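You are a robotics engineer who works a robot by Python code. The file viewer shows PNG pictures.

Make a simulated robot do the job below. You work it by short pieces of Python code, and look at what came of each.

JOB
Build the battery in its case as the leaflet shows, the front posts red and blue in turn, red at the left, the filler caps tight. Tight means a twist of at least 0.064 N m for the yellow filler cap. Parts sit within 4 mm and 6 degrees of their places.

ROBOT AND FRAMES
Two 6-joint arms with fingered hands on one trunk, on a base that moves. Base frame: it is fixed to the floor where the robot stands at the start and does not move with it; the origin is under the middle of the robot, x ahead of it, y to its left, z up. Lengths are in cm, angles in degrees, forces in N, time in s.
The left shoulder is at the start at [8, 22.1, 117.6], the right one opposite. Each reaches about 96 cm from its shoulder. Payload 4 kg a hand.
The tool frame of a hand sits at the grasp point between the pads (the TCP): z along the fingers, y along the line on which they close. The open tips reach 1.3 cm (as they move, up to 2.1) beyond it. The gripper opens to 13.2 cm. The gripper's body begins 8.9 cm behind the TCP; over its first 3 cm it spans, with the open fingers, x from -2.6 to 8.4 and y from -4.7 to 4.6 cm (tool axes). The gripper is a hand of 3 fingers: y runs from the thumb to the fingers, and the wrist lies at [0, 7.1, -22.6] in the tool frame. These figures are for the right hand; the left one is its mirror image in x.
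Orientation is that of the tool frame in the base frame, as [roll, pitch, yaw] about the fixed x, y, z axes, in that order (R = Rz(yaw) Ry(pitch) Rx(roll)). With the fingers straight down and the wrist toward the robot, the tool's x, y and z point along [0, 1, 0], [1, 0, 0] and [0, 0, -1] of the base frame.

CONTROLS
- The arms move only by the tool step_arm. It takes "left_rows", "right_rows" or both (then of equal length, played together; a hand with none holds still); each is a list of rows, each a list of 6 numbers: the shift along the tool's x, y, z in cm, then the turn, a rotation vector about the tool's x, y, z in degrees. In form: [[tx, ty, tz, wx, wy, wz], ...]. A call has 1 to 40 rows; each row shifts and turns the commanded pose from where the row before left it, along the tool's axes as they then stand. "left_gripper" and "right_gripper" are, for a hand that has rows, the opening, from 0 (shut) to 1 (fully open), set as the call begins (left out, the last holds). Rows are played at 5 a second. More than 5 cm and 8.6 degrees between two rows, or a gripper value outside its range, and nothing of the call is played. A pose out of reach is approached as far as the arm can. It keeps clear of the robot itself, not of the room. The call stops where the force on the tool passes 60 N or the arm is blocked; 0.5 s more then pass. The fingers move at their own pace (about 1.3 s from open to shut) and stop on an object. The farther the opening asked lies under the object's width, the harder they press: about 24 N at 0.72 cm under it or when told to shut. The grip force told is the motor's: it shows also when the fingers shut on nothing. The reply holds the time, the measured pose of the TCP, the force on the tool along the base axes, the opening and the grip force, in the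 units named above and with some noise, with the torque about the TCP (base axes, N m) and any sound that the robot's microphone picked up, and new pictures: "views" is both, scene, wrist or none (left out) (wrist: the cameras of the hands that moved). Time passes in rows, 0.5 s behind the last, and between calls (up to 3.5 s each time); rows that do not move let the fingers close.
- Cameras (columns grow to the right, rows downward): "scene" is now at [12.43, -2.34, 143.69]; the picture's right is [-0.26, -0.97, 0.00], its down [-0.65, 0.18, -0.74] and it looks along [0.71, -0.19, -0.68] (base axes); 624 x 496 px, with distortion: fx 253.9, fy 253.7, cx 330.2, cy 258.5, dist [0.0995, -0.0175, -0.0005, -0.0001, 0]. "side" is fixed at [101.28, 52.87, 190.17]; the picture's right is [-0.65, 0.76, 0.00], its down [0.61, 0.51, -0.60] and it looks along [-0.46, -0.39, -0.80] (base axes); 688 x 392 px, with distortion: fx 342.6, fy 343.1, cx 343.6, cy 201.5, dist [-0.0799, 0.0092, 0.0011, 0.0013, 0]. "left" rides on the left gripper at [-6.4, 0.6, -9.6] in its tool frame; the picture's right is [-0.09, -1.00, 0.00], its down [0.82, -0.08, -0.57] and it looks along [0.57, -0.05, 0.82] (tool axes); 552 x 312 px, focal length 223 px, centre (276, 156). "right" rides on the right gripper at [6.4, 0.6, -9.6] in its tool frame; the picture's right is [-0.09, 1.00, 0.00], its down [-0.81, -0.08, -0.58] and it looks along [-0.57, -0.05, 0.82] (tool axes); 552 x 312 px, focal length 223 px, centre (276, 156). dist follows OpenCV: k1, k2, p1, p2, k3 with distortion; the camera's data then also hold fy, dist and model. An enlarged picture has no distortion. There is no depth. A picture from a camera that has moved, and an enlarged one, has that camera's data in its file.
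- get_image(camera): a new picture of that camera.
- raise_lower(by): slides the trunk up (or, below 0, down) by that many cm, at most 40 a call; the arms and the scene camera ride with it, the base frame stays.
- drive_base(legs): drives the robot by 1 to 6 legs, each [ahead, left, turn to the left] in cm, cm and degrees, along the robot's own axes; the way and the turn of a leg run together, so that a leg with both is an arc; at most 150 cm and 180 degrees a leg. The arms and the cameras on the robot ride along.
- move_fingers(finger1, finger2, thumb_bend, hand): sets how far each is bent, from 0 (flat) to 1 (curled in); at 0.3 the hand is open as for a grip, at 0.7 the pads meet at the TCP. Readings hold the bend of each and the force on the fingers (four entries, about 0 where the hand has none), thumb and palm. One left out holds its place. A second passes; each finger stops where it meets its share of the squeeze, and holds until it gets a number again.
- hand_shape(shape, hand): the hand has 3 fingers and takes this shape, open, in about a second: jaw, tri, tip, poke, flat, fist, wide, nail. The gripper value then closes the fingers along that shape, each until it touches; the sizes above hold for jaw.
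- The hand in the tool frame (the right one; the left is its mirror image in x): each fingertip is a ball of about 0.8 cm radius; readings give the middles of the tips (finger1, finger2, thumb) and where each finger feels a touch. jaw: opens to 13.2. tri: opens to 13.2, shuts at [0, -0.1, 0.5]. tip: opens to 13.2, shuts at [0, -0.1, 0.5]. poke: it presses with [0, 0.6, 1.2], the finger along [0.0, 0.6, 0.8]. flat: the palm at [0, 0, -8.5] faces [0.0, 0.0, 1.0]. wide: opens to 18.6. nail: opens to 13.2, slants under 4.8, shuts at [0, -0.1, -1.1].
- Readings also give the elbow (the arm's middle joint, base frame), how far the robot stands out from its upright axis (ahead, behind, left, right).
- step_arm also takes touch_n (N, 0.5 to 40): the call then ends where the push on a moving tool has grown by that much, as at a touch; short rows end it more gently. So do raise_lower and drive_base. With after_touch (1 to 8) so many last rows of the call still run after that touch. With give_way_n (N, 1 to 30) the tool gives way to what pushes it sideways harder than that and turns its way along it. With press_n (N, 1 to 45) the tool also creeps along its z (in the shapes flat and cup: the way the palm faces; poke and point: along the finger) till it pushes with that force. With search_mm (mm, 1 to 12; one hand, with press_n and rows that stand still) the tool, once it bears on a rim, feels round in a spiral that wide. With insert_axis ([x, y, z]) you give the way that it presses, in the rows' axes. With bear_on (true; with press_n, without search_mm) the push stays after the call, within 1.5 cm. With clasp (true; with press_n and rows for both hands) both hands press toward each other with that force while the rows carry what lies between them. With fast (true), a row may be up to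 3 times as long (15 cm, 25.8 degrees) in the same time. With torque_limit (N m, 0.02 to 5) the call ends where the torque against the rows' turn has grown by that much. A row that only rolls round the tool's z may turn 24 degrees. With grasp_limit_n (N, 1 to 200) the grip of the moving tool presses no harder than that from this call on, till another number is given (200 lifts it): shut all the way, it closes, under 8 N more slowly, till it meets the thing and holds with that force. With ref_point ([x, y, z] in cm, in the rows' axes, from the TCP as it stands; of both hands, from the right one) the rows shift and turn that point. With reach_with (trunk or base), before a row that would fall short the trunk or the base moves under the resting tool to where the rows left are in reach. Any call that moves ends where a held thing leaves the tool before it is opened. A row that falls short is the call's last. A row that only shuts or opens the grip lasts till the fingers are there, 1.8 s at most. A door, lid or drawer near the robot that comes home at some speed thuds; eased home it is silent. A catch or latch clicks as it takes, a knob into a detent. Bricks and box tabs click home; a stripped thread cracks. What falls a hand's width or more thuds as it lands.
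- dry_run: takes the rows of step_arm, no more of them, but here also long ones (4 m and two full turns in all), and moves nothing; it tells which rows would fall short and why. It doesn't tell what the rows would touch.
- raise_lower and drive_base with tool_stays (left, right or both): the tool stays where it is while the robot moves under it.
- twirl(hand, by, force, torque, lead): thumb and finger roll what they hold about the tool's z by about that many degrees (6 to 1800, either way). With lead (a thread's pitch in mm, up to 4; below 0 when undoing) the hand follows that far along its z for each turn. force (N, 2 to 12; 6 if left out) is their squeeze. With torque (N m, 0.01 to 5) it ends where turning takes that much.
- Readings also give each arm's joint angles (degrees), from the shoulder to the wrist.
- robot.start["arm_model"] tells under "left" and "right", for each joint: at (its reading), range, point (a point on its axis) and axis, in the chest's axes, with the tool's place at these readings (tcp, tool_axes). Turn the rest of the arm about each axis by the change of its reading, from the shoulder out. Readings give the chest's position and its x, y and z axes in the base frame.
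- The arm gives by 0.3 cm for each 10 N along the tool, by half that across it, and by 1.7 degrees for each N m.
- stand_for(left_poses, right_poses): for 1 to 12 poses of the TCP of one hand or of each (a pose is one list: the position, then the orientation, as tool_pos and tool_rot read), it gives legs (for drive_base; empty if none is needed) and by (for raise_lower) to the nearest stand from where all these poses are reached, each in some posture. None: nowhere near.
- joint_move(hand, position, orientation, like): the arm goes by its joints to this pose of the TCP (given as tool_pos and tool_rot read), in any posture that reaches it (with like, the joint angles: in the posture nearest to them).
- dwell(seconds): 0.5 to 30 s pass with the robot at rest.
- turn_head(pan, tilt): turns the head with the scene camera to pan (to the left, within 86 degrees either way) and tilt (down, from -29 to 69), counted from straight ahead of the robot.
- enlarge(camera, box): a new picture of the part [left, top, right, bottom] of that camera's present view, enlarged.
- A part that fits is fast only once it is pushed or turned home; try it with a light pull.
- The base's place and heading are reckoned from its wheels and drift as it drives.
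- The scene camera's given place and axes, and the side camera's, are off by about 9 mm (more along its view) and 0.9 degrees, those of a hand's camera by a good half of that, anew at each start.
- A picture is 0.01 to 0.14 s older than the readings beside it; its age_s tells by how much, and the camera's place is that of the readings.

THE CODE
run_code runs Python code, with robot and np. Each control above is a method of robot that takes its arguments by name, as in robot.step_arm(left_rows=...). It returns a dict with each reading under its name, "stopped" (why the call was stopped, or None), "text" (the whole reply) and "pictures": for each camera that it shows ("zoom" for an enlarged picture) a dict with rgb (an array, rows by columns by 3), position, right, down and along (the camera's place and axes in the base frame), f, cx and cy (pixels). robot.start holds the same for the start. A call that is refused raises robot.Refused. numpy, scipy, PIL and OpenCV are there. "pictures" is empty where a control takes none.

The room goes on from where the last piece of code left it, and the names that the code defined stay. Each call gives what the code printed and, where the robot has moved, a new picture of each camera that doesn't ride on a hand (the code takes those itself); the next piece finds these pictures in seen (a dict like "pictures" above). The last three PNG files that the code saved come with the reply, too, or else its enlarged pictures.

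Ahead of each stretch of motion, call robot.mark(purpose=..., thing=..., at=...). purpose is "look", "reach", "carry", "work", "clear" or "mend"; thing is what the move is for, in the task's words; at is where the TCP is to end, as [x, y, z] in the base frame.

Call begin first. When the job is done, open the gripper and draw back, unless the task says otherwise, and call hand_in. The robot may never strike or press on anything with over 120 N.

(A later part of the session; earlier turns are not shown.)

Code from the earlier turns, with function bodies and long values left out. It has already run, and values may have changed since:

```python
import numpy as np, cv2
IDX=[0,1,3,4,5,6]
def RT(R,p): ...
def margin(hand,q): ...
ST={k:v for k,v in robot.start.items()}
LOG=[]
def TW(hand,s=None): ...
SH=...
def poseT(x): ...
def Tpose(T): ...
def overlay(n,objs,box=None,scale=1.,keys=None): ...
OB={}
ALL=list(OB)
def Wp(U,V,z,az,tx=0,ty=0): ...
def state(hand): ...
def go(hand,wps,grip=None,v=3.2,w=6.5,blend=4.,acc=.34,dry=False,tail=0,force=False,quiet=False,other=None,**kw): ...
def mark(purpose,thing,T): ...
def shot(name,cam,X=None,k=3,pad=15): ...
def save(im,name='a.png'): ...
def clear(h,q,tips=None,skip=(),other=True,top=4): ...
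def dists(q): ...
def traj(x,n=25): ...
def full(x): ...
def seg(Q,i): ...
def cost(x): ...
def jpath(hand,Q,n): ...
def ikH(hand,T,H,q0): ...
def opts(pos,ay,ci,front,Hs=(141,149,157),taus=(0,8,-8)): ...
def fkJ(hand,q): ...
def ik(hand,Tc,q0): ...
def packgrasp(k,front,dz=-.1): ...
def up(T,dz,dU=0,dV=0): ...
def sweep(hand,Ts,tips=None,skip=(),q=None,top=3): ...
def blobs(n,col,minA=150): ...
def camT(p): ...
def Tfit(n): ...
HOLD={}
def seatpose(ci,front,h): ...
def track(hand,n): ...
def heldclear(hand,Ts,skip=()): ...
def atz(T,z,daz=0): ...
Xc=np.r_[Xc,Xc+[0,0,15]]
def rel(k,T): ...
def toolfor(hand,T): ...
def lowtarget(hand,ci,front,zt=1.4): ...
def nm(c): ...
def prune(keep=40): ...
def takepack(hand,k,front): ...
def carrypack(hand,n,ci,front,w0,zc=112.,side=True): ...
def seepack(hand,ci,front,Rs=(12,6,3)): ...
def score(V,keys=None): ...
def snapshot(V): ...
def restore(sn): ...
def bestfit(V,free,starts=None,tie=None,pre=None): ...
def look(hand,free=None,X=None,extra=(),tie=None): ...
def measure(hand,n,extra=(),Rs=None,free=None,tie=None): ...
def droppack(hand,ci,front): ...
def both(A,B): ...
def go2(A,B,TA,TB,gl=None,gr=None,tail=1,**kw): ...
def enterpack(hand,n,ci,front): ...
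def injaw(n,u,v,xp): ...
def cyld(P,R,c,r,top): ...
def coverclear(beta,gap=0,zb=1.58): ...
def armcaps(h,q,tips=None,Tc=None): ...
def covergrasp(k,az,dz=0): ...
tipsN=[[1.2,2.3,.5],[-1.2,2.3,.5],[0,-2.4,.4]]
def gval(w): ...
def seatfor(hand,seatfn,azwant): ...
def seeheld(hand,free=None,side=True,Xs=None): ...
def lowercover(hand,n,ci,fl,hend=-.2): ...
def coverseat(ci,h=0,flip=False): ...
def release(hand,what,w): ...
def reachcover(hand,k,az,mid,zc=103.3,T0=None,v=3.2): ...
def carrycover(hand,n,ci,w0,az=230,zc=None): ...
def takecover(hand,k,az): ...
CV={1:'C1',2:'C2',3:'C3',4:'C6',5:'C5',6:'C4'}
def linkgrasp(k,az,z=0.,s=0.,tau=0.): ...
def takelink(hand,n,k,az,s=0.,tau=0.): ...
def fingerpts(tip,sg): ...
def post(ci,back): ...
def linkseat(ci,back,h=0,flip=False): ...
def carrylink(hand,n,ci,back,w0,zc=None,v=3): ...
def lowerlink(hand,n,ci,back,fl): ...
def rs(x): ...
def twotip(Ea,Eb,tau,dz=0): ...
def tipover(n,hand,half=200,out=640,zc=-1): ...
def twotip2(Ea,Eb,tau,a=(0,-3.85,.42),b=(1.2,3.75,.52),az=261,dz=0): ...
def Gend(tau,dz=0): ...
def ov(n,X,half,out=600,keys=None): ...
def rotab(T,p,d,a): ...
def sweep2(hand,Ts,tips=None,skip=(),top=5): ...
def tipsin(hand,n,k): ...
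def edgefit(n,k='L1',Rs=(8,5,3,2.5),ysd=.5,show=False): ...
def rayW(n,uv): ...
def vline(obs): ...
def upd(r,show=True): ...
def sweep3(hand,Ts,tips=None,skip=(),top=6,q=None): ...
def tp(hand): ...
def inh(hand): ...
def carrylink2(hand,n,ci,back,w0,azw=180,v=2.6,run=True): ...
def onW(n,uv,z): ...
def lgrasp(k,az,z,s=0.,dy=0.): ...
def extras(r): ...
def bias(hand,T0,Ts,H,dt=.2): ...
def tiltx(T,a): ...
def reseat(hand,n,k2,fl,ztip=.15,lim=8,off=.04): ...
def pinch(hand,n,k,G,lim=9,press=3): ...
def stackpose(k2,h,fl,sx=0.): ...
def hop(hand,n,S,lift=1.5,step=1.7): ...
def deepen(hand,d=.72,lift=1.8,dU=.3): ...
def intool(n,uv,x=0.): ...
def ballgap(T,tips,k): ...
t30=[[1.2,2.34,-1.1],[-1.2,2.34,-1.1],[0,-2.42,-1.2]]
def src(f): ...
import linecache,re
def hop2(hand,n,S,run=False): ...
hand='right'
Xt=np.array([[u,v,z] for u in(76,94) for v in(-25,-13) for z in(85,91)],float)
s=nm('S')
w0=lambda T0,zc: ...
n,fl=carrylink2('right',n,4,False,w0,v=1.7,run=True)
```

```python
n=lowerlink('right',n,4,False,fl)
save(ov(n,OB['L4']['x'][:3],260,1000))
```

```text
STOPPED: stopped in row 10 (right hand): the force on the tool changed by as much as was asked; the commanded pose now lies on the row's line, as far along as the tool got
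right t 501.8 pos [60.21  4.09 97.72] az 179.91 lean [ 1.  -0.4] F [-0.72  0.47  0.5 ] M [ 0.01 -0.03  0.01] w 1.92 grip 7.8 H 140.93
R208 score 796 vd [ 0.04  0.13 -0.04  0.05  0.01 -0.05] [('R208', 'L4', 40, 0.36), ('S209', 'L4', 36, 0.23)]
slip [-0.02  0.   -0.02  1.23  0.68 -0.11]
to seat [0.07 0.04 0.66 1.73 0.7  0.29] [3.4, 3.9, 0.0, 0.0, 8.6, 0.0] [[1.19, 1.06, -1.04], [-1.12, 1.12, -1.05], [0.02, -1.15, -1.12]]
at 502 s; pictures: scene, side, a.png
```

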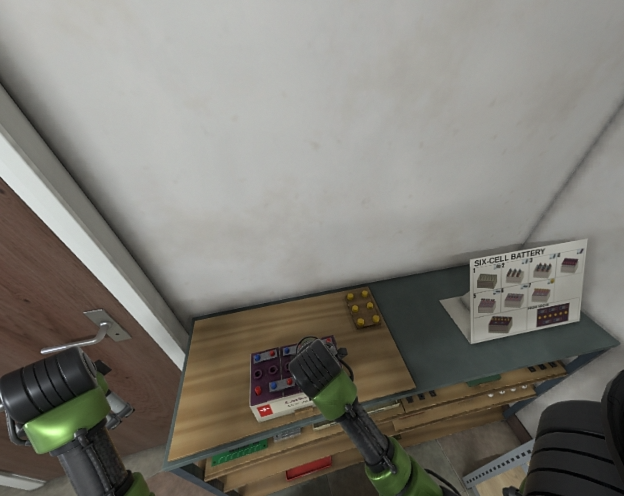

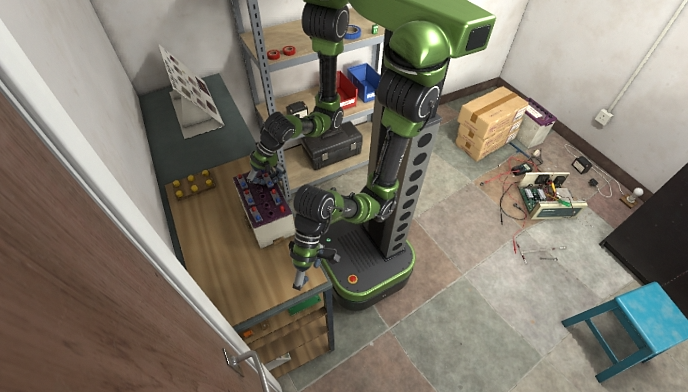

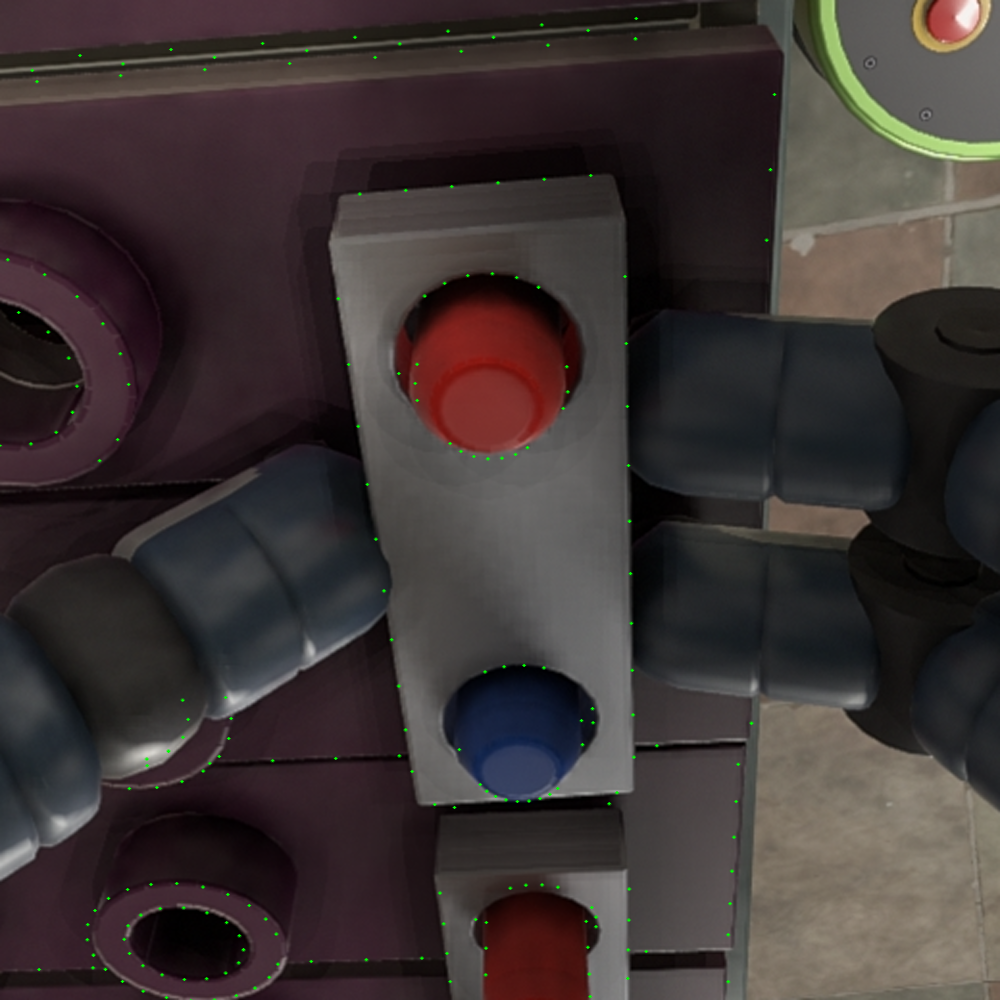

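```python
release('right','link',3.0)
OB['L4']['x']=Tpose(linkseat(4,False,0,fl))
def findsrc(name):
    out=None
    for k in sorted([k for k in linecache.cache if k.startswith('code')],key=lambda s:int(re.sub(r'\D','',s) or 0)):
        L=linecache.getlines(k)
        for i,l in enumerate(L):
            if l.startswith('def %s('%name):
                j=i+1
                while j<len(L) and (L[j].startswith(' ') or not L[j].strip()): j+=1
                out=(k,''.join(L[i:j]))
    print(out[0]+'\n'+out[1] if out else name+' not found')
for f in ['sweep3','go','still','check','gval','Wp','tp','heldclear','path','torows','track','measure','toolfor','rel']: findsrc(f)
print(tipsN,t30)
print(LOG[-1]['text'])
```

```text
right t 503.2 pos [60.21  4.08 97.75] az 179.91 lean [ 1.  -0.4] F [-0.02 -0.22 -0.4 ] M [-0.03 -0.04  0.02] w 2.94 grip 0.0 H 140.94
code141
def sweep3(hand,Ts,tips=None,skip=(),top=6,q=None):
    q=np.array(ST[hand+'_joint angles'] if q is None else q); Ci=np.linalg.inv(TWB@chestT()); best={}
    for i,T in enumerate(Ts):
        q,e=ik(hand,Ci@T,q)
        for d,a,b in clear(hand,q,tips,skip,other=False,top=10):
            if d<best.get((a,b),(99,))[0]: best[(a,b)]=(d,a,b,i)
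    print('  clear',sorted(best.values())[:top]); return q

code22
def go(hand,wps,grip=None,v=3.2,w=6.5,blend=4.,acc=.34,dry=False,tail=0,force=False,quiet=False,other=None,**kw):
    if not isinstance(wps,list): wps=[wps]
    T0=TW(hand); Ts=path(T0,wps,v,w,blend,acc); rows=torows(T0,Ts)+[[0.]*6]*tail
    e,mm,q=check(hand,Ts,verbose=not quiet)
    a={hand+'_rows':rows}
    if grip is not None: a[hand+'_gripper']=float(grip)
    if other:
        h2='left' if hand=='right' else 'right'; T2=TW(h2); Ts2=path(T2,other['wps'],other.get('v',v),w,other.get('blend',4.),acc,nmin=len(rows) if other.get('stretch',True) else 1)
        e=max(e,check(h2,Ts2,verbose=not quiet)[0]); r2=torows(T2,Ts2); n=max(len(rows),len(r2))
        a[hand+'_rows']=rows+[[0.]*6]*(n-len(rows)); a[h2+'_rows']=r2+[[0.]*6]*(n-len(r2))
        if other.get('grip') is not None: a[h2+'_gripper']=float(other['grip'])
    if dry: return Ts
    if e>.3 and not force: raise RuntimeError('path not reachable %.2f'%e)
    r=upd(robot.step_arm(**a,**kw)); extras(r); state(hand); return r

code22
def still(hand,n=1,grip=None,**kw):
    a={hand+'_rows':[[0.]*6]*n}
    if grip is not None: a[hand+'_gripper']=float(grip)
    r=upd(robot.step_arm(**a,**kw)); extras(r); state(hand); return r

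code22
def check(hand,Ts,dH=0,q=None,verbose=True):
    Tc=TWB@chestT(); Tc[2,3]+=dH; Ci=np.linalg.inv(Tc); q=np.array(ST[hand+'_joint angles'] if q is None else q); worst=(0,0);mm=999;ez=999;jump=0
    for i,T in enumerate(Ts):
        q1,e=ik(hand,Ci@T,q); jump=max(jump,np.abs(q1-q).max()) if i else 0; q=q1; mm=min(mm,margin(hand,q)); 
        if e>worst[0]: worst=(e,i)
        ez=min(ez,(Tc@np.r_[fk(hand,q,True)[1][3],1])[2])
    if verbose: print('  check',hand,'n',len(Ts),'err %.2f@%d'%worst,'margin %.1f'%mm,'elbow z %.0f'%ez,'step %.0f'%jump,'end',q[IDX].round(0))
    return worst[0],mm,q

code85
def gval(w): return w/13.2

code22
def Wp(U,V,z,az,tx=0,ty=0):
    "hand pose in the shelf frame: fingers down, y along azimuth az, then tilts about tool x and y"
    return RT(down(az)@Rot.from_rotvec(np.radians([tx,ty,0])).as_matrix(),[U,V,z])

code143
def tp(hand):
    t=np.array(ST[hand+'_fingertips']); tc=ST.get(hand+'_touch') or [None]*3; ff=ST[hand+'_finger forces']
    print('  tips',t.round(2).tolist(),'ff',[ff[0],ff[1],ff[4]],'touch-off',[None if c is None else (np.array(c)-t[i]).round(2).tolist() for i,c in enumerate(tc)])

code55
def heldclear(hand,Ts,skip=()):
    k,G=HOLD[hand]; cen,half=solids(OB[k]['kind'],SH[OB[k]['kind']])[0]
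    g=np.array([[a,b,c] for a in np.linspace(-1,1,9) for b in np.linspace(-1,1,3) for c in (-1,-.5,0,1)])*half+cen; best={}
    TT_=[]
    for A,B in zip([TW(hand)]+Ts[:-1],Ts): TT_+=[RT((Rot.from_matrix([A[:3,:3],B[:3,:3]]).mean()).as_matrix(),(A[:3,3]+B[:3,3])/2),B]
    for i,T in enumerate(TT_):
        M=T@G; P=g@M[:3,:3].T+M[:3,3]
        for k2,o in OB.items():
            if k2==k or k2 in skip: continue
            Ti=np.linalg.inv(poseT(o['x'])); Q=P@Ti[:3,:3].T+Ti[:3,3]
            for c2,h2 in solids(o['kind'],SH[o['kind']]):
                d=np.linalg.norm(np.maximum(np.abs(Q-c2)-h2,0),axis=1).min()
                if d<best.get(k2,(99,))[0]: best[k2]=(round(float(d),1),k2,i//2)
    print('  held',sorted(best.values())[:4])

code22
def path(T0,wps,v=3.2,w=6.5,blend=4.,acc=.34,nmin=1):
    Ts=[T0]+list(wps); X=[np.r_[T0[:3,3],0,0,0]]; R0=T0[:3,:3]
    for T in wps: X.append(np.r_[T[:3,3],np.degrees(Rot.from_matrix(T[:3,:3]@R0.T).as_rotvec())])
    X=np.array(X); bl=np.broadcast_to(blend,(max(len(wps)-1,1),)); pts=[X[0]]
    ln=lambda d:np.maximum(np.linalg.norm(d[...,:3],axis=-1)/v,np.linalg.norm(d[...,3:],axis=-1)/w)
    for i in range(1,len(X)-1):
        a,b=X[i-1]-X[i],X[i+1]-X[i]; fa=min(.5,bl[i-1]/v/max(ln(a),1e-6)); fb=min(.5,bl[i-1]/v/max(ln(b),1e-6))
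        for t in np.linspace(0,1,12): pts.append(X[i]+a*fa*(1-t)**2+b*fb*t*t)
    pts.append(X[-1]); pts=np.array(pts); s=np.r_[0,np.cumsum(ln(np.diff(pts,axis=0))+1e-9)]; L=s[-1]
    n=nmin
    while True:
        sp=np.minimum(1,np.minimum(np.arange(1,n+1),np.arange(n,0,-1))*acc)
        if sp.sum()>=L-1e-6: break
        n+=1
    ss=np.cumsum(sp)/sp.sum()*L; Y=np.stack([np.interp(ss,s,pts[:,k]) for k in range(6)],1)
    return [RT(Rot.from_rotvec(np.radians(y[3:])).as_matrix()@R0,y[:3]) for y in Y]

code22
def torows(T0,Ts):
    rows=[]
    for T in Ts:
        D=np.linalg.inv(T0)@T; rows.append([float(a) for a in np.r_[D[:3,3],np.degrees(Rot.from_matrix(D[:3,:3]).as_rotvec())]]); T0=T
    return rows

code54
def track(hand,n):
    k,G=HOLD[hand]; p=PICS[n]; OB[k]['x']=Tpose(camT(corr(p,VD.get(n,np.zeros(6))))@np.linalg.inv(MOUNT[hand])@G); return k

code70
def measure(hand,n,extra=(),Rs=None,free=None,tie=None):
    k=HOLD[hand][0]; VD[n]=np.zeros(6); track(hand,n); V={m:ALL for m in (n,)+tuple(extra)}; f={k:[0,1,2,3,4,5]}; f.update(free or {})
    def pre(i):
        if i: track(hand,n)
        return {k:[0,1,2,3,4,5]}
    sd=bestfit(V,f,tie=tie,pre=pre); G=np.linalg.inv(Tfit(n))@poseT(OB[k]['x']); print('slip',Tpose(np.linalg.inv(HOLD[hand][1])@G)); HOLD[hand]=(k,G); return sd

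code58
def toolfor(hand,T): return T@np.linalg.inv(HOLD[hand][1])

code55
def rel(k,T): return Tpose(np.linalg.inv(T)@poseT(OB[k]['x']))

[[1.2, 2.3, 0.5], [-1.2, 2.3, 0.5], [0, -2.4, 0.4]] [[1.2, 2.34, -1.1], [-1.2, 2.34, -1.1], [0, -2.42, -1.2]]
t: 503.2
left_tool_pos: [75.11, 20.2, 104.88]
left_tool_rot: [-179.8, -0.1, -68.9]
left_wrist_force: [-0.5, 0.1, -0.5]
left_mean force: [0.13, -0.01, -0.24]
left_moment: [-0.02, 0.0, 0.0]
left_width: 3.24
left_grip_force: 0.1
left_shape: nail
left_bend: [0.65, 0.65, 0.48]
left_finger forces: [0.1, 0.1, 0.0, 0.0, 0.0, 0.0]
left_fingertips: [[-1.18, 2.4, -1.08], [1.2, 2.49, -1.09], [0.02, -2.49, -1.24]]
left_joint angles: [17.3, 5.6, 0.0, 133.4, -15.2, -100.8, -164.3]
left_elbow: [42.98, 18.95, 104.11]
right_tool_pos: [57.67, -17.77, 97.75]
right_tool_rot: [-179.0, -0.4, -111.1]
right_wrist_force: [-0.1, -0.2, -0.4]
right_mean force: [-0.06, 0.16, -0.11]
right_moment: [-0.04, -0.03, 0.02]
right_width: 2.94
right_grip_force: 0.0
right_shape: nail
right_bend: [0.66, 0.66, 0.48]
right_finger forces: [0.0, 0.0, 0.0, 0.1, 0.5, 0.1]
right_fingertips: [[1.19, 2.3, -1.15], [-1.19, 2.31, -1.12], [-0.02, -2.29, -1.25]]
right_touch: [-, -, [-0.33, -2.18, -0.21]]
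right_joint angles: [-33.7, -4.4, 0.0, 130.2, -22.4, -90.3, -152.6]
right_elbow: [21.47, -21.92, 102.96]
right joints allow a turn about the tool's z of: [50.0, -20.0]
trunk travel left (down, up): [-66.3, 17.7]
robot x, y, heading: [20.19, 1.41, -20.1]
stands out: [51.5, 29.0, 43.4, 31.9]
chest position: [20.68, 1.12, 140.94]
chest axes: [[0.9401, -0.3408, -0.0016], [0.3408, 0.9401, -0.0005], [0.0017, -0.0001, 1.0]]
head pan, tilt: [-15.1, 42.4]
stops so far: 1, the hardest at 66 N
at 503 s; pictures: scene, side
```

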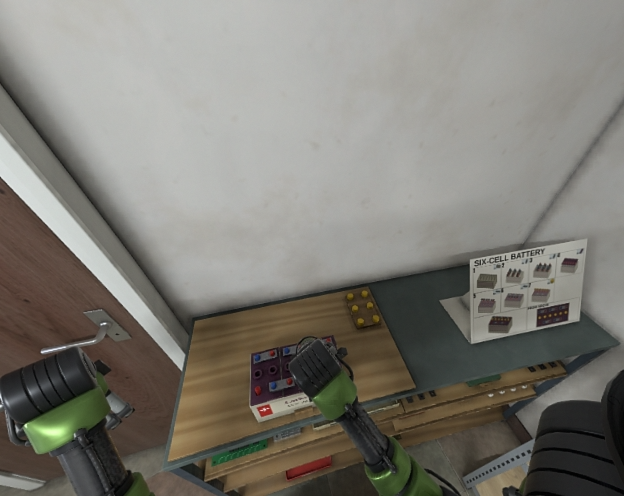

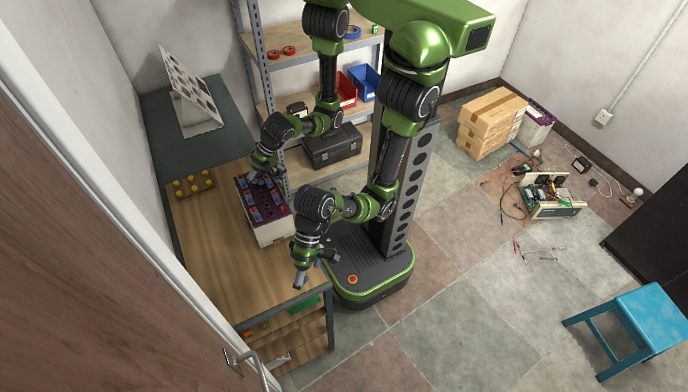

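```python
for f in ['clear','solids','margin','ikH','seeds','ik']: findsrc(f)
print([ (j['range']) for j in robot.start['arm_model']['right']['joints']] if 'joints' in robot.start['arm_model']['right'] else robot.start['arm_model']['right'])
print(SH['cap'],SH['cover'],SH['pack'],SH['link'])
```

```text
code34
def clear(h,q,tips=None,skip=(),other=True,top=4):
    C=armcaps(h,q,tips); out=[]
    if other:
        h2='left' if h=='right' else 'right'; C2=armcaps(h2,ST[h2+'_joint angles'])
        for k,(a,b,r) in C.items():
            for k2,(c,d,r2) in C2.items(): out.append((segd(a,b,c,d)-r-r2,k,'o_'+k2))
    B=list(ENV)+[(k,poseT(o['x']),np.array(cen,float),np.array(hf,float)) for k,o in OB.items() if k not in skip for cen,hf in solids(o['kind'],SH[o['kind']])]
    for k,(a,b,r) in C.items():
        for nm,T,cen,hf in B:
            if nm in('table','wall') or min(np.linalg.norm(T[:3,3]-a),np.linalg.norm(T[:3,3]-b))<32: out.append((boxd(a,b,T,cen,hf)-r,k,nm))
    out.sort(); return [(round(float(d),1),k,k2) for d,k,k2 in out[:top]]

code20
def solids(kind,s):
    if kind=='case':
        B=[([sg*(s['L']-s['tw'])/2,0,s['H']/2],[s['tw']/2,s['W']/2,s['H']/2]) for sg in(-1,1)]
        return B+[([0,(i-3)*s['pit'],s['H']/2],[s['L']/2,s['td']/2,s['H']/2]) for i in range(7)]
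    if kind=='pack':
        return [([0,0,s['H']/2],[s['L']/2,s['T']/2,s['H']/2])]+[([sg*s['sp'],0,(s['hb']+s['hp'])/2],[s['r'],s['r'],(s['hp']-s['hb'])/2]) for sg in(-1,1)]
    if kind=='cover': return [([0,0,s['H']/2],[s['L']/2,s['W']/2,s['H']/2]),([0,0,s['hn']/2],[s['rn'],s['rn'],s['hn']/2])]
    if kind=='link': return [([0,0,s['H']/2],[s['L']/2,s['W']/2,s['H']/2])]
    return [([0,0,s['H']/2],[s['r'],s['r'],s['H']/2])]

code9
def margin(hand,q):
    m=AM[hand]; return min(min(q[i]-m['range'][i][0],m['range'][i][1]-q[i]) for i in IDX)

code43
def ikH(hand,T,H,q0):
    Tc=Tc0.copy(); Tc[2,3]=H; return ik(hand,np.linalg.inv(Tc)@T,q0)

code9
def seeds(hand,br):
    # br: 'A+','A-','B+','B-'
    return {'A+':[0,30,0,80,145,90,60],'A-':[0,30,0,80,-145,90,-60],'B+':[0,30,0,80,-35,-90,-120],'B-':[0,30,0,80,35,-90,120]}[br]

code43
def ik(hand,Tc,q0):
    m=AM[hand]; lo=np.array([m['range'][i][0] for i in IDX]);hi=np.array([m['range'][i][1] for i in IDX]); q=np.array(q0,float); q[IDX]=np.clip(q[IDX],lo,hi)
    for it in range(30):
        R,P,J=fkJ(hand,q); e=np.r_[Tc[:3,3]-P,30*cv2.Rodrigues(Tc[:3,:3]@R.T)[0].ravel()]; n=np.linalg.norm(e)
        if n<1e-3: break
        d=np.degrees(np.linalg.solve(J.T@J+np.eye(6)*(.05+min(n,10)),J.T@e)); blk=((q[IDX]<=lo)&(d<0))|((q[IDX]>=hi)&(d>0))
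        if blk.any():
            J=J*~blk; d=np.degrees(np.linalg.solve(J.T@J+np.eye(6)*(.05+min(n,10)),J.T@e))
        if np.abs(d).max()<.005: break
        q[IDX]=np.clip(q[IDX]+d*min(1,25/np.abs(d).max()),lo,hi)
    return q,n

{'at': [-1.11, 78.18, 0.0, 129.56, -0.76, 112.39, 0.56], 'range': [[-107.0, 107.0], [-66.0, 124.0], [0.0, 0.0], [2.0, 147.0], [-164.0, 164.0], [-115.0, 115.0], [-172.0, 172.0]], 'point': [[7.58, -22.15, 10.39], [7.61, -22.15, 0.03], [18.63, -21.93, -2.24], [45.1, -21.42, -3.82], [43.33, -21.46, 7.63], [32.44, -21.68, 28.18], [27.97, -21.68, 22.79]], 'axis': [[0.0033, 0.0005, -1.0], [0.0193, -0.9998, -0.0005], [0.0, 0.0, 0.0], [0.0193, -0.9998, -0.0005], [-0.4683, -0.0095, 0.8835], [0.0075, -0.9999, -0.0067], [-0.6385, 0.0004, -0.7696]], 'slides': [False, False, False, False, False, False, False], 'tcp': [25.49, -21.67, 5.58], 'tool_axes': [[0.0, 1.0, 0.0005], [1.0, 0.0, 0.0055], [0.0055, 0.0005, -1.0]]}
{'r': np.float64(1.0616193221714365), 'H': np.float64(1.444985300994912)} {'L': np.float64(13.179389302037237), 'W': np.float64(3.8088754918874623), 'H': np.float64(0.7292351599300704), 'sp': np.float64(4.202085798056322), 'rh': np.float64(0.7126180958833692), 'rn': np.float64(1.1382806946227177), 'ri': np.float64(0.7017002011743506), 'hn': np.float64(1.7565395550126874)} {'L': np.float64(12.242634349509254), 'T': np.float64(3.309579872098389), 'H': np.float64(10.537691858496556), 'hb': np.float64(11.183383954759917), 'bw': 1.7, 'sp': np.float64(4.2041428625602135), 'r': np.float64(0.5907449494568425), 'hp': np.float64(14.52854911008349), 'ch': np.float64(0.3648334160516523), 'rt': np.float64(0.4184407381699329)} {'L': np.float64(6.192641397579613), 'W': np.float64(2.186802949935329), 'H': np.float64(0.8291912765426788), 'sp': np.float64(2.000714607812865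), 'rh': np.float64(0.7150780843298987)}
at 503 s; pictures: none, as the robot has not moved
```

```python
findsrc('armcaps')
def azrange(hand,U,V,z,H,q0,az0):
    q0,e=ikH(hand,Wp(U,V,z,az0),H,q0); out=[]
    if e>.1: return None
    for sg in(-1,1):
        q=q0.copy(); az=az0
        while abs(az-az0)<400:
            q1,e=ikH(hand,Wp(U,V,z,az+sg*4),H,q)
            if e>.05 or margin(hand,q1)<2: break
            q=q1; az+=sg*4
        out.append((az,q[IDX].round(0).astype(int).tolist()))
    return out
qr=np.array(ST['right_joint angles']); ql=np.array(ST['left_joint angles'])
for H in(135,141,148,158):
    print('H',H)
    for V in(18,10,-2): print('  R',V,azrange('right',64.3,V,100.8,H,qr,170))
    for V in(18,6): print('  L',V,azrange('left',64.3,V,100.8,H,ql,200))
    for U,V in((79.5,-16.8),(91.5,-22.9)): print('  tray',U,V,azrange('right',U,V,87.7,H,qr,150))
```

```text
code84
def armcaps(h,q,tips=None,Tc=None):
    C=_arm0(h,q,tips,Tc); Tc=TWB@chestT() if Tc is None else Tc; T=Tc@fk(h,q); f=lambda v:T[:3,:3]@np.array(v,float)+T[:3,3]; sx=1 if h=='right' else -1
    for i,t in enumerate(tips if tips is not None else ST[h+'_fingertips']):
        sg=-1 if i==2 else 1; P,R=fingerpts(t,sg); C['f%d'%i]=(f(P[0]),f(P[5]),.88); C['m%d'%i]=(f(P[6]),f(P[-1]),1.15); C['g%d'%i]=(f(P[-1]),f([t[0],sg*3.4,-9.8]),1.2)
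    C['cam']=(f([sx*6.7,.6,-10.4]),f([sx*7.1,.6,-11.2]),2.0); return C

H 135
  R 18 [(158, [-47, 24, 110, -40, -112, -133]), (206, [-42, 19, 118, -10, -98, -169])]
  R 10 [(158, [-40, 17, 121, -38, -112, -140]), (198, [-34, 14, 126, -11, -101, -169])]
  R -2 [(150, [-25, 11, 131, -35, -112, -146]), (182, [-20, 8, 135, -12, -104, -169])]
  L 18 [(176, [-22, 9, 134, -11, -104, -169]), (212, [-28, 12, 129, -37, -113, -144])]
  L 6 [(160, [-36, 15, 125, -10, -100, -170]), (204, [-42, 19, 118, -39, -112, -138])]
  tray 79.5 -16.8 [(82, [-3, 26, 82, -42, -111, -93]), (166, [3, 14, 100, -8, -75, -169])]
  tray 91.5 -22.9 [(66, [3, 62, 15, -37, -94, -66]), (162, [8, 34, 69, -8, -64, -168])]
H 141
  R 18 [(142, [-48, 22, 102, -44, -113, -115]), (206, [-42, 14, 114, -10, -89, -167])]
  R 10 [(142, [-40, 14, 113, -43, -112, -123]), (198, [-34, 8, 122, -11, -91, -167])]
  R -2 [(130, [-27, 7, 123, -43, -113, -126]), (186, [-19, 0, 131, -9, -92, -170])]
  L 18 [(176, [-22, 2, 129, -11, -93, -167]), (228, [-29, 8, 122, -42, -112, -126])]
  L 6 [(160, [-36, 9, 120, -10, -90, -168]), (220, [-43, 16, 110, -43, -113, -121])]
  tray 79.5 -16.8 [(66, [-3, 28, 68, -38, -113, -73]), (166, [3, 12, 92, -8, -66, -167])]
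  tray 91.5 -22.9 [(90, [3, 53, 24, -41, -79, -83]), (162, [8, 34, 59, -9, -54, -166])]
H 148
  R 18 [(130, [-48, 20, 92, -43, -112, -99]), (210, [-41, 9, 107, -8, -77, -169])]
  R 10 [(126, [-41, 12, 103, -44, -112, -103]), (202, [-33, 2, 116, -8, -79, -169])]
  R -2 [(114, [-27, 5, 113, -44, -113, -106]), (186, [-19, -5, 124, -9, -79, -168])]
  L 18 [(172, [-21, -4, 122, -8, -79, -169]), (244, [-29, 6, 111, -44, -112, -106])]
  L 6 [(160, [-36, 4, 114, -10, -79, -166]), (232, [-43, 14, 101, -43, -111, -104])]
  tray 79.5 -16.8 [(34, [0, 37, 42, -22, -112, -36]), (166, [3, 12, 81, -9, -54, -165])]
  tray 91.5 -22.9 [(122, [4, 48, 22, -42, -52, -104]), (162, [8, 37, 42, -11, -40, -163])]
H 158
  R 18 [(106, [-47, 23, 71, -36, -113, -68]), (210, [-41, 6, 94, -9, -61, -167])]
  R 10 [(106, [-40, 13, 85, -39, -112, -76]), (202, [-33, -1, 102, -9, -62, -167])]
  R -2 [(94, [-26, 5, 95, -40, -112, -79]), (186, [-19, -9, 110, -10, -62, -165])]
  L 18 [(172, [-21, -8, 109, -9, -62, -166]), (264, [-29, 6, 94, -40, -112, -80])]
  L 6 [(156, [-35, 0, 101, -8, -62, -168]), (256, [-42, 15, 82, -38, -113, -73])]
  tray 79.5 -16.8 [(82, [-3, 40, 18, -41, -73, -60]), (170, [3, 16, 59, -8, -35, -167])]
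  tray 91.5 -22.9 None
at 503 s; pictures: none, as the robot has not moved
```

```python
findsrc('fingerpts'); findsrc('_arm0')
for t in([0,-1.8,.4],[1.2,1.35,.5],[0,-1.8,-1.2]):
    P,R=fingerpts(t,-1 if t[1]<0 else 1); print(t,np.round(P,2).tolist(),np.round(R,2))
r=robot.get_image(camera='right'); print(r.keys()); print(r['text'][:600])
save(r['pictures']['right']['rgb'])
```

```text
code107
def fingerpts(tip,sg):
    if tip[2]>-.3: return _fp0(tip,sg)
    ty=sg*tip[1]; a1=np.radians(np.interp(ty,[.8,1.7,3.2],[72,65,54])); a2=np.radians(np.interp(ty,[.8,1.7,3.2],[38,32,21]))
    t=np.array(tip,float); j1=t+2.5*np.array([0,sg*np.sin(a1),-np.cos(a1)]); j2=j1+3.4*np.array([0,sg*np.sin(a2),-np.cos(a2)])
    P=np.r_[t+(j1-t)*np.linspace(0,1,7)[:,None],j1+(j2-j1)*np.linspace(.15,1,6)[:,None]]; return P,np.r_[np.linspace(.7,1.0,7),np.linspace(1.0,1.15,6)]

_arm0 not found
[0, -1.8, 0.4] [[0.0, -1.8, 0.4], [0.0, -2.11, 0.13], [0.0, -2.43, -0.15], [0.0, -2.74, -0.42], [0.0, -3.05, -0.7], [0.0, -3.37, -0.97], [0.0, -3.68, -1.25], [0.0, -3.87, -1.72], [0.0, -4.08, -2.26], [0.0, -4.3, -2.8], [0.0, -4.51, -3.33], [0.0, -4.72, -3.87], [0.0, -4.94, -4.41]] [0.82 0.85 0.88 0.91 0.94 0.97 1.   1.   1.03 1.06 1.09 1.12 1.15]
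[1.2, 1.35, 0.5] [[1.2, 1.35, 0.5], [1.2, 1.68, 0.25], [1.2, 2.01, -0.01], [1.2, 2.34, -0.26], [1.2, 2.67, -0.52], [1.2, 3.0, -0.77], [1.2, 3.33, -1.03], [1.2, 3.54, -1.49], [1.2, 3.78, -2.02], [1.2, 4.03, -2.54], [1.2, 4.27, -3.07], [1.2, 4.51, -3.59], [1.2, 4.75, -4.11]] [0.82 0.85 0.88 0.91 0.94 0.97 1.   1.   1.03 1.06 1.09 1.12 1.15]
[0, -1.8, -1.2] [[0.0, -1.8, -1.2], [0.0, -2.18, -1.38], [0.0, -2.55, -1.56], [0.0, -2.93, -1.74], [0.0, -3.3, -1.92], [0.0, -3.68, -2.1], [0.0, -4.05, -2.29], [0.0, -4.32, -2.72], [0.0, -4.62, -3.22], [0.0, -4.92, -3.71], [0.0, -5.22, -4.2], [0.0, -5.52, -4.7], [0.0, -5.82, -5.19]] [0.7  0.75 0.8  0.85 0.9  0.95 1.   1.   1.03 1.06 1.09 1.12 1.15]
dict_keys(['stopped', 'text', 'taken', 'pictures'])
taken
at 503 s; pictures: a.png
```

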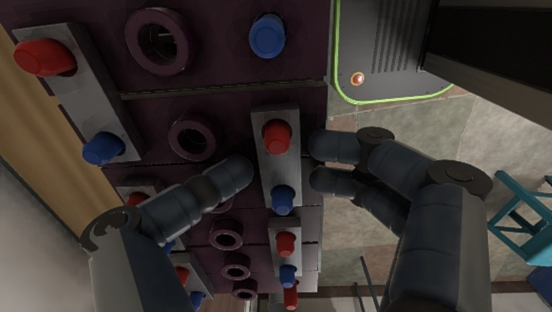

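```python
findsrc('chestT'); findsrc('_fp0')
import copy
cp=list(ST['chest position'])
for dH in(0,3.5,7):
    ST['chest position']=[cp[0],cp[1],cp[2]+dH]
    print(dH,clear('left',np.array(ST['left_joint angles'])),clear('right',np.array(ST['right_joint angles'])))
ST['chest position']=cp
def cyld(P,c,r,z1):
    dr=np.hypot(P[:,0]-c[0],P[:,1]-c[1])-r; dz=P[:,2]-z1
    return np.where((dr<0)&(dz<0),np.maximum(dr,dz),np.hypot(np.maximum(dr,0),np.maximum(dz,0)))
def neck(ci): return OB[CV[ci]]['x'][:2].copy()
def jawtips(w): return [[1.2,w/2+.8,.5],[-1.2,w/2+.8,.5],[0,-w/2-.85,.4]]
YC=.2
def capT(c,z,az): return Wp(c[0],c[1],z,az)@RT(np.eye(3),[0,-YC,0])
def fclear(T,w,ci,capped):
    out=[]
    for i,t in enumerate(jawtips(w)):
        P,R=fingerpts(t,-1 if i==2 else 1); P=P@T[:3,:3].T+T[:3,3]
        for cj in range(1,7):
            for b in(True,False):
                p=post(cj,b); out.append((float(np.minimum(cyld(P,p,.42,100.27),cyld(P,p,.59,99.9)).__sub__(R).min()),i,'post%d%s'%(cj,'b' if b else 'f')))
            if cj!=ci: out.append((float((cyld(P,neck(cj),1.12,100.66 if cj in capped else 99.2)-R).min()),i,'n%d'%cj))
    out.sort(); return (round(out[0][0],2),)+out[0][1:]
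for ci in(6,5,3,1):
    print(ci)
    for w in(1.55,2.35): print('  ',w,[(az,)+fclear(capT(neck(ci),100.75,az),w,ci,range(ci+1,7)) for az in(120,130,140,160,180,195,205)])
```

```text
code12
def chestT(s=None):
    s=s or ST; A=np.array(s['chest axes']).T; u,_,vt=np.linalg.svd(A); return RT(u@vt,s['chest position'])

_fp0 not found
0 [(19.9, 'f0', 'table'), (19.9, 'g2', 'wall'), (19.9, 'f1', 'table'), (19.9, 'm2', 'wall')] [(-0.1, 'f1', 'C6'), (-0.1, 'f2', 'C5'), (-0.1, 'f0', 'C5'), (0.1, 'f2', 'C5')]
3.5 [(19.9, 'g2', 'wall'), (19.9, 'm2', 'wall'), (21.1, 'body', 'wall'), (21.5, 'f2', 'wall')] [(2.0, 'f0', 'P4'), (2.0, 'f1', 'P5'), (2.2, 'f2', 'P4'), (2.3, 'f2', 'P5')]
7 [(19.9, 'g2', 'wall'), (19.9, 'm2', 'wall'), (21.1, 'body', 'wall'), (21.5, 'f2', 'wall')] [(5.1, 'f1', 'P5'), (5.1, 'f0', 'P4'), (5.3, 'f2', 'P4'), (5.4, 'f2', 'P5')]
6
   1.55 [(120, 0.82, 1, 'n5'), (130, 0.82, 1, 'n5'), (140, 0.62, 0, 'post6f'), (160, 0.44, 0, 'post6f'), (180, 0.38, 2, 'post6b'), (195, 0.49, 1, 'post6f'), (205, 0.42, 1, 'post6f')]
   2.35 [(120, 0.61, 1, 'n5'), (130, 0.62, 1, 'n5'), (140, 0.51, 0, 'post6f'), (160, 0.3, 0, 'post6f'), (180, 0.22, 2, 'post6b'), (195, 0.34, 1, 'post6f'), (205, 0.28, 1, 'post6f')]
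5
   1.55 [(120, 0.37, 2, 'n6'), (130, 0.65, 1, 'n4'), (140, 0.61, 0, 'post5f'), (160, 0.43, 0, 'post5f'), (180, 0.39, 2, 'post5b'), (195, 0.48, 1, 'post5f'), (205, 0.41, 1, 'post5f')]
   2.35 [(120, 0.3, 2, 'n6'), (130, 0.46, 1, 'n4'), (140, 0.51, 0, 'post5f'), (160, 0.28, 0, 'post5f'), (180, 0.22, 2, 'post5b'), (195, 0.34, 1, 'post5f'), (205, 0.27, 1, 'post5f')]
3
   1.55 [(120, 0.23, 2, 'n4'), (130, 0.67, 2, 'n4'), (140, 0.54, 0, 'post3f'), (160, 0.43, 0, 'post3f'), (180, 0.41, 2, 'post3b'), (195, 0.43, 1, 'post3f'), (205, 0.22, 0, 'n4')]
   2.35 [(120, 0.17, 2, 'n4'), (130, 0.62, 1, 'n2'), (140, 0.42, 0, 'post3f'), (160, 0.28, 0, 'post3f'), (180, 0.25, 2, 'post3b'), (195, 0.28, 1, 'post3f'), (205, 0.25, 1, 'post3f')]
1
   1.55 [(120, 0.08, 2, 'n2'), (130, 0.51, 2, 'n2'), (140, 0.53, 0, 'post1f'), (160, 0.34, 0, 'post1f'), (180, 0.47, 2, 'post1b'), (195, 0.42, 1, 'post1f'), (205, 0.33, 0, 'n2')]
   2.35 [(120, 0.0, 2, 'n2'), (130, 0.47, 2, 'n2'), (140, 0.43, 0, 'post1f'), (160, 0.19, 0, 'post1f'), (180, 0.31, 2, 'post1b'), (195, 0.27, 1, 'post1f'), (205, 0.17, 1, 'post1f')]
at 503 s; pictures: none, as the robot has not moved
```

```python
mark('clear','link',up(TW('right'),7))
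r=upd(robot.raise_lower(by=7)); extras(r); state('right'); state('left')
Th=capT(OB['K4']['x'],90.2,158)
mark('reach','filler cap',Th)
r=upd(robot.hand_shape(shape='jaw',hand='right')); extras(r); state('right'); tp('right')
T0=TW('right'); w=[atz(Th,104.2),Th]
Ts=go('right',w,v=3.0,blend=5,dry=True); sweep3('right',Ts[:6],None); sweep3('right',Ts[6:],jawtips(2.8),top=7)
```

```text
right t 504.6 pos [ 60.06   4.07 104.6 ] az 179.91 lean [ 1.  -0.4] F [-0.25 -0.74 -0.2 ] M [0.01 0.   0.02] w 2.9 grip 0.1 H 147.79
left t 504.6 pos [ 62.8   45.74 111.65] az 222.10 lean [0.22 0.06] F [-0.75 -0.29  0.6 ] M [ 0.04 -0.01  0.02] w 3.24 grip 0.0 H 147.79
right t 505.5 pos [ 60.2    4.12 104.7 ] az 179.91 lean [ 1.  -0.4] F [0.75 0.29 0.5 ] M [-0.01 -0.01  0.01] w 13.08 grip 0.0 H 147.95
  tips [[1.2, 7.35, 0.57], [-1.18, 7.17, 0.63], [0.11, -7.05, 0.59]] ff [0.0, 0.0, 0.1] touch-off [None, None, None]
  check right n 16 err 0.00@13 margin 10.3 elbow z 110 step 5 end [   2.   12.   85.  -15.  -60. -156.]
  clear [(2.7, 'f1', 'P6', 4), (2.8, 'f0', 'P6', 3), (3.0, 'f2', 'P4', 1), (3.1, 'f1', 'P4', 3), (3.6, 'f2', 'P5', 0), (3.7, 'f1', 'C4', 5)]
  clear [(1.2, 'f1', 'K4', 9), (1.4, 'f0', 'K4', 9), (1.4, 'f2', 'K4', 9), (2.4, 'f2', 'K5', 9), (2.8, 'm2', 'K5', 9), (3.2, 'm1', 'K4', 9), (3.5, 'm0', 'K4', 9)]
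at 505 s; pictures: scene, side
```

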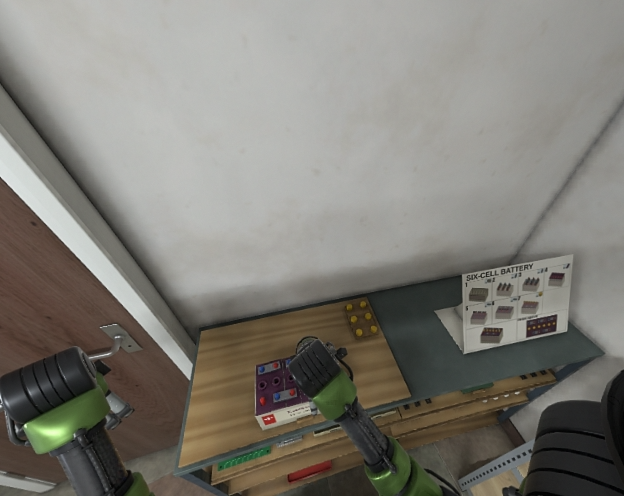

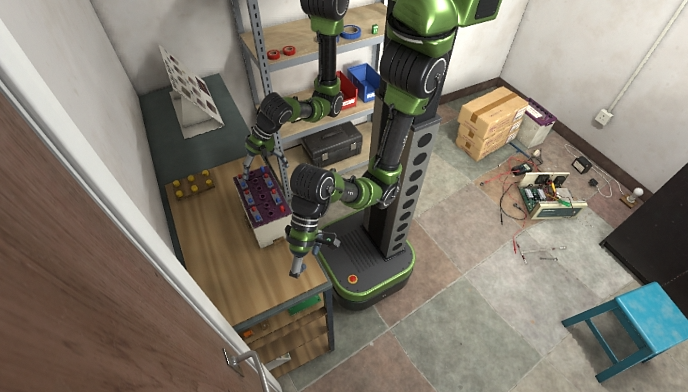

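```python
n=nm('R'); shot(n,'right'); s=nm('S'); shot(s,'side',Xc,6,4)
free={k:[0,1,5] for k in CV.values()}; free.update({k:[0,1,2,5] for k in('L1','L2','L3','L4','L5')})
old={k:OB[k]['x'].copy() for k in free}
bestfit({n:ALL,s:ALL},free)
for k in free: print(k,OB[k]['x'].round(2),(OB[k]['x']-old[k]).round(2))
save(overlay(n,ALL,[0,0,1656,936],1.05))
```

```text
R210 score 1194 vd [ 0.02 -0.01 -0.07  0.03 -0.02 -0.02] [('R210', 'C1', 61, 0.32), ('R210', 'C2', 50, 0.32), ('R210', 'C3', 55, 0.29), ('R210', 'C6', 51, 0.29), ('R210', 'C5', 53, 0.4), ('R210', 'C4', 55, 0.31), ('R210', 'L1', 32, 0.25), ('R210', 'L2', 43, 0.23), ('R210', 'L3', 34, 0.31), ('R210', 'L4', 42, 0.23), ('R210', 'L5', 36, 0.17), ('S211', 'C1', 58, 0.17), ('S211', 'C2', 51, 0.27), ('S211', 'C3', 52, 0.2), ('S211', 'C6', 51, 0.2), ('S211', 'C5', 54, 0.26), ('S211', 'C4', 61, 0.2), ('S211', 'L1', 44, 0.19), ('S211', 'L2', 36, 0.21), ('S211', 'L3', 41, 0.19), ('S211', 'L4', 37, 0.22), ('S211', 'L5', 44, 0.17)]
C1 [64.35 17.98 97.45  0.    0.   -1.11] [-0.01  0.01  0.    0.    0.    0.22]
C2 [64.38 14.13 97.45  0.    0.   -1.05] [-0.    0.    0.    0.    0.    0.29]
C3 [64.23  9.95 97.45  0.    0.   -1.13] [-0.1   0.03  0.    0.    0.    0.08]
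C6 [ 64.11   6.06  97.45   0.     0.   178.55] [-0.01 -0.    0.    0.    0.   -0.29]
C5 [64.09  2.09 97.45  0.    0.   -0.89] [-0.09  0.01  0.    0.    0.    0.12]
C4 [64.1  -2.16 97.45  0.    0.   -1.06] [-0.05 -0.03  0.    0.    0.    0.28]
L1 [68.7  15.86 98.24  0.    0.   92.72] [-0.02  0.    0.07  0.    0.   -0.13]
L2 [ 68.32  -0.05  98.24   0.55  -0.15 -89.42] [-0.03  0.03 -0.03  0.    0.    0.27]
L3 [60.2  12.15 98.25  0.    0.   88.77] [-0.04  0.06  0.08  0.    0.    0.98]
L4 [ 60.01   4.02  98.26   0.     0.   -90.23] [-0.01 -0.06  0.09  0.    0.    0.9 ]
L5 [68.51  7.89 98.24 -0.31 -0.06 88.46] [ 0.   -0.02 -0.01  0.    0.   -0.08]
at 505 s; pictures: a.png
```

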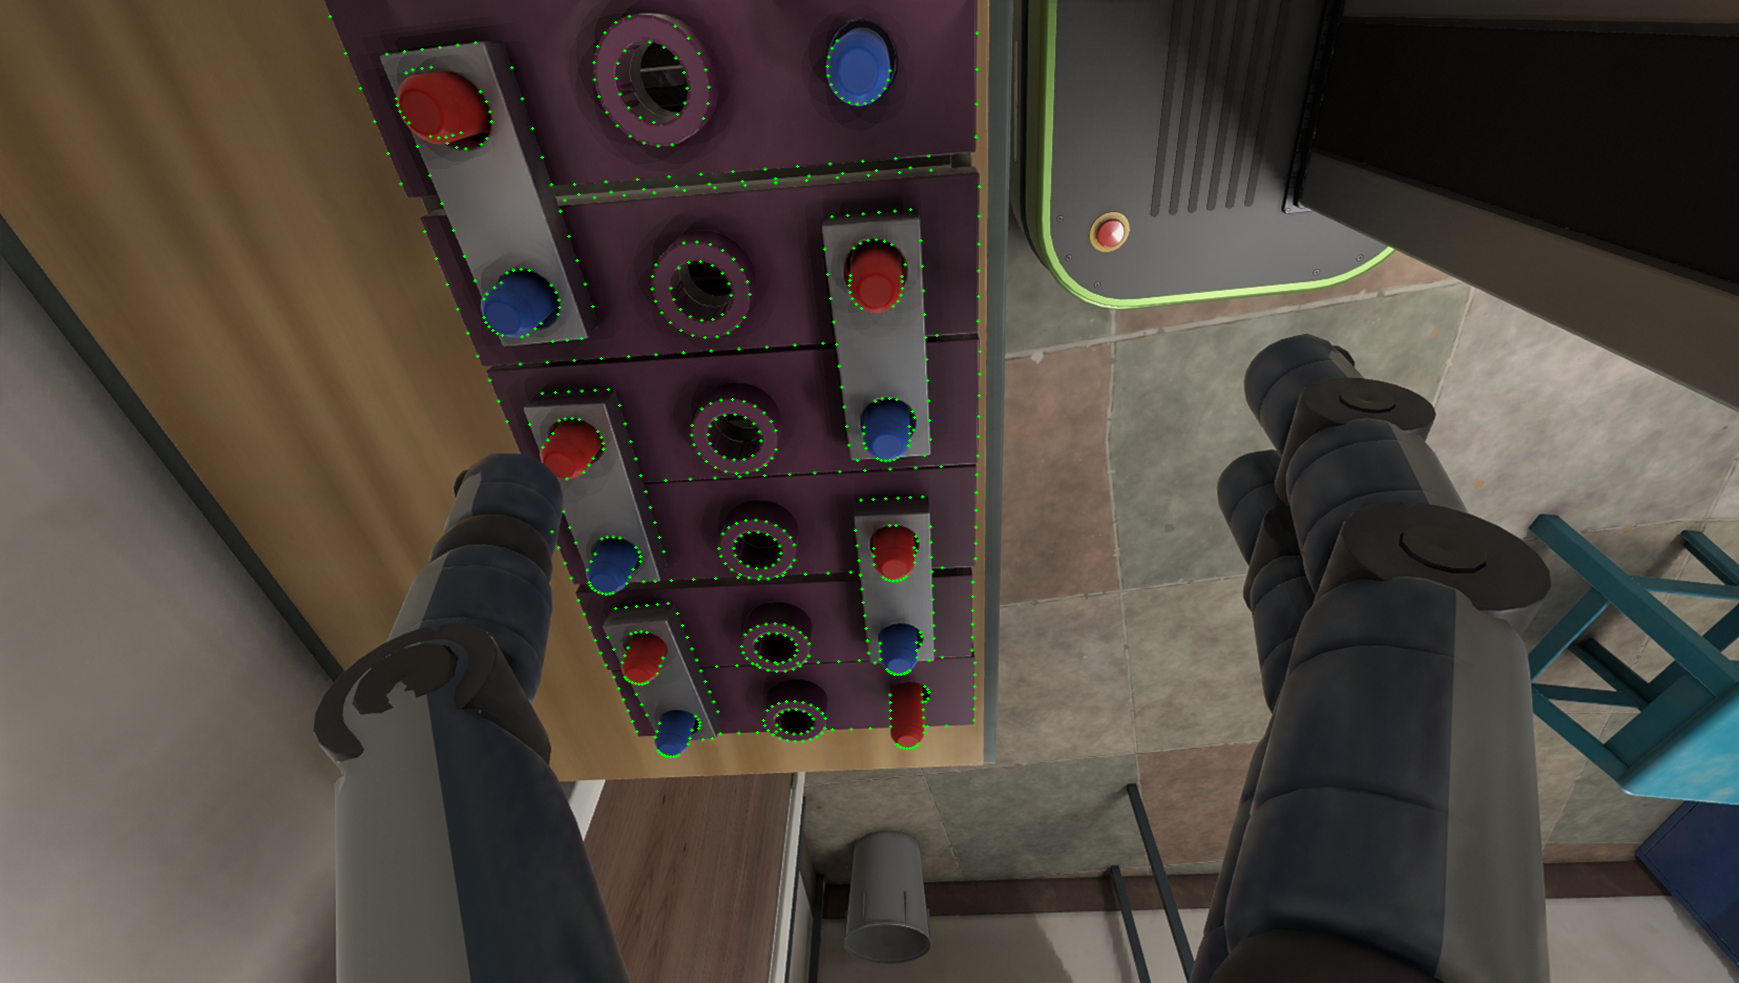

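```python
mark('reach','filler cap',Th)
go('right',w,v=3.0,blend=5,grip=gval(2.8),tail=1,quiet=True); tp('right')
n=look('right',{'K4':[0,1],'K1':[0,1],'K2':[0,1],'K5':[0,1]})
for k in('K4','K1','K2','K5'): print(k,OB[k]['x'])
print('cap in tool',Tpose(np.linalg.inv(Tfit(n))@poseT(OB['K4']['x'])))
save(overlay(n,ALL,[0,0,1656,936],1.05))
```

```text
right t 509.3 pos [ 79.49 -16.88  90.13] az 157.70 lean [-0.11 -0.28] F [0.16 0.7  0.6 ] M [-0.03  0.04  0.01] w 2.93 grip 0.0 H 147.95
  tips [[1.17, 2.12, 0.45], [-1.28, 2.21, 0.49], [0.07, -2.24, 0.41]] ff [0.0, 0.0, 0.0] touch-off [None, None, None]
R212 score 113 vd [-0.07 -0.1   0.05  0.03 -0.06  0.01] [('R212', 'K4', 40, 0.5), ('R212', 'K1', 40, 1.02), ('R212', 'K2', 39, 0.57), ('R212', 'K5', 6, 0.24)]
K4 [ 79.57 -16.93  86.38   0.     0.     0.  ]
K1 [ 79.53 -22.79  86.38   0.     0.     0.  ]
K2 [ 85.51 -22.83  86.38   0.     0.     0.  ]
K5 [ 85.61 -16.89  86.38   0.     0.     0.  ]
cap in tool [  -0.13    0.01    3.65 -179.64    0.11 -112.18]
at 509 s; pictures: scene, side, a.png
```

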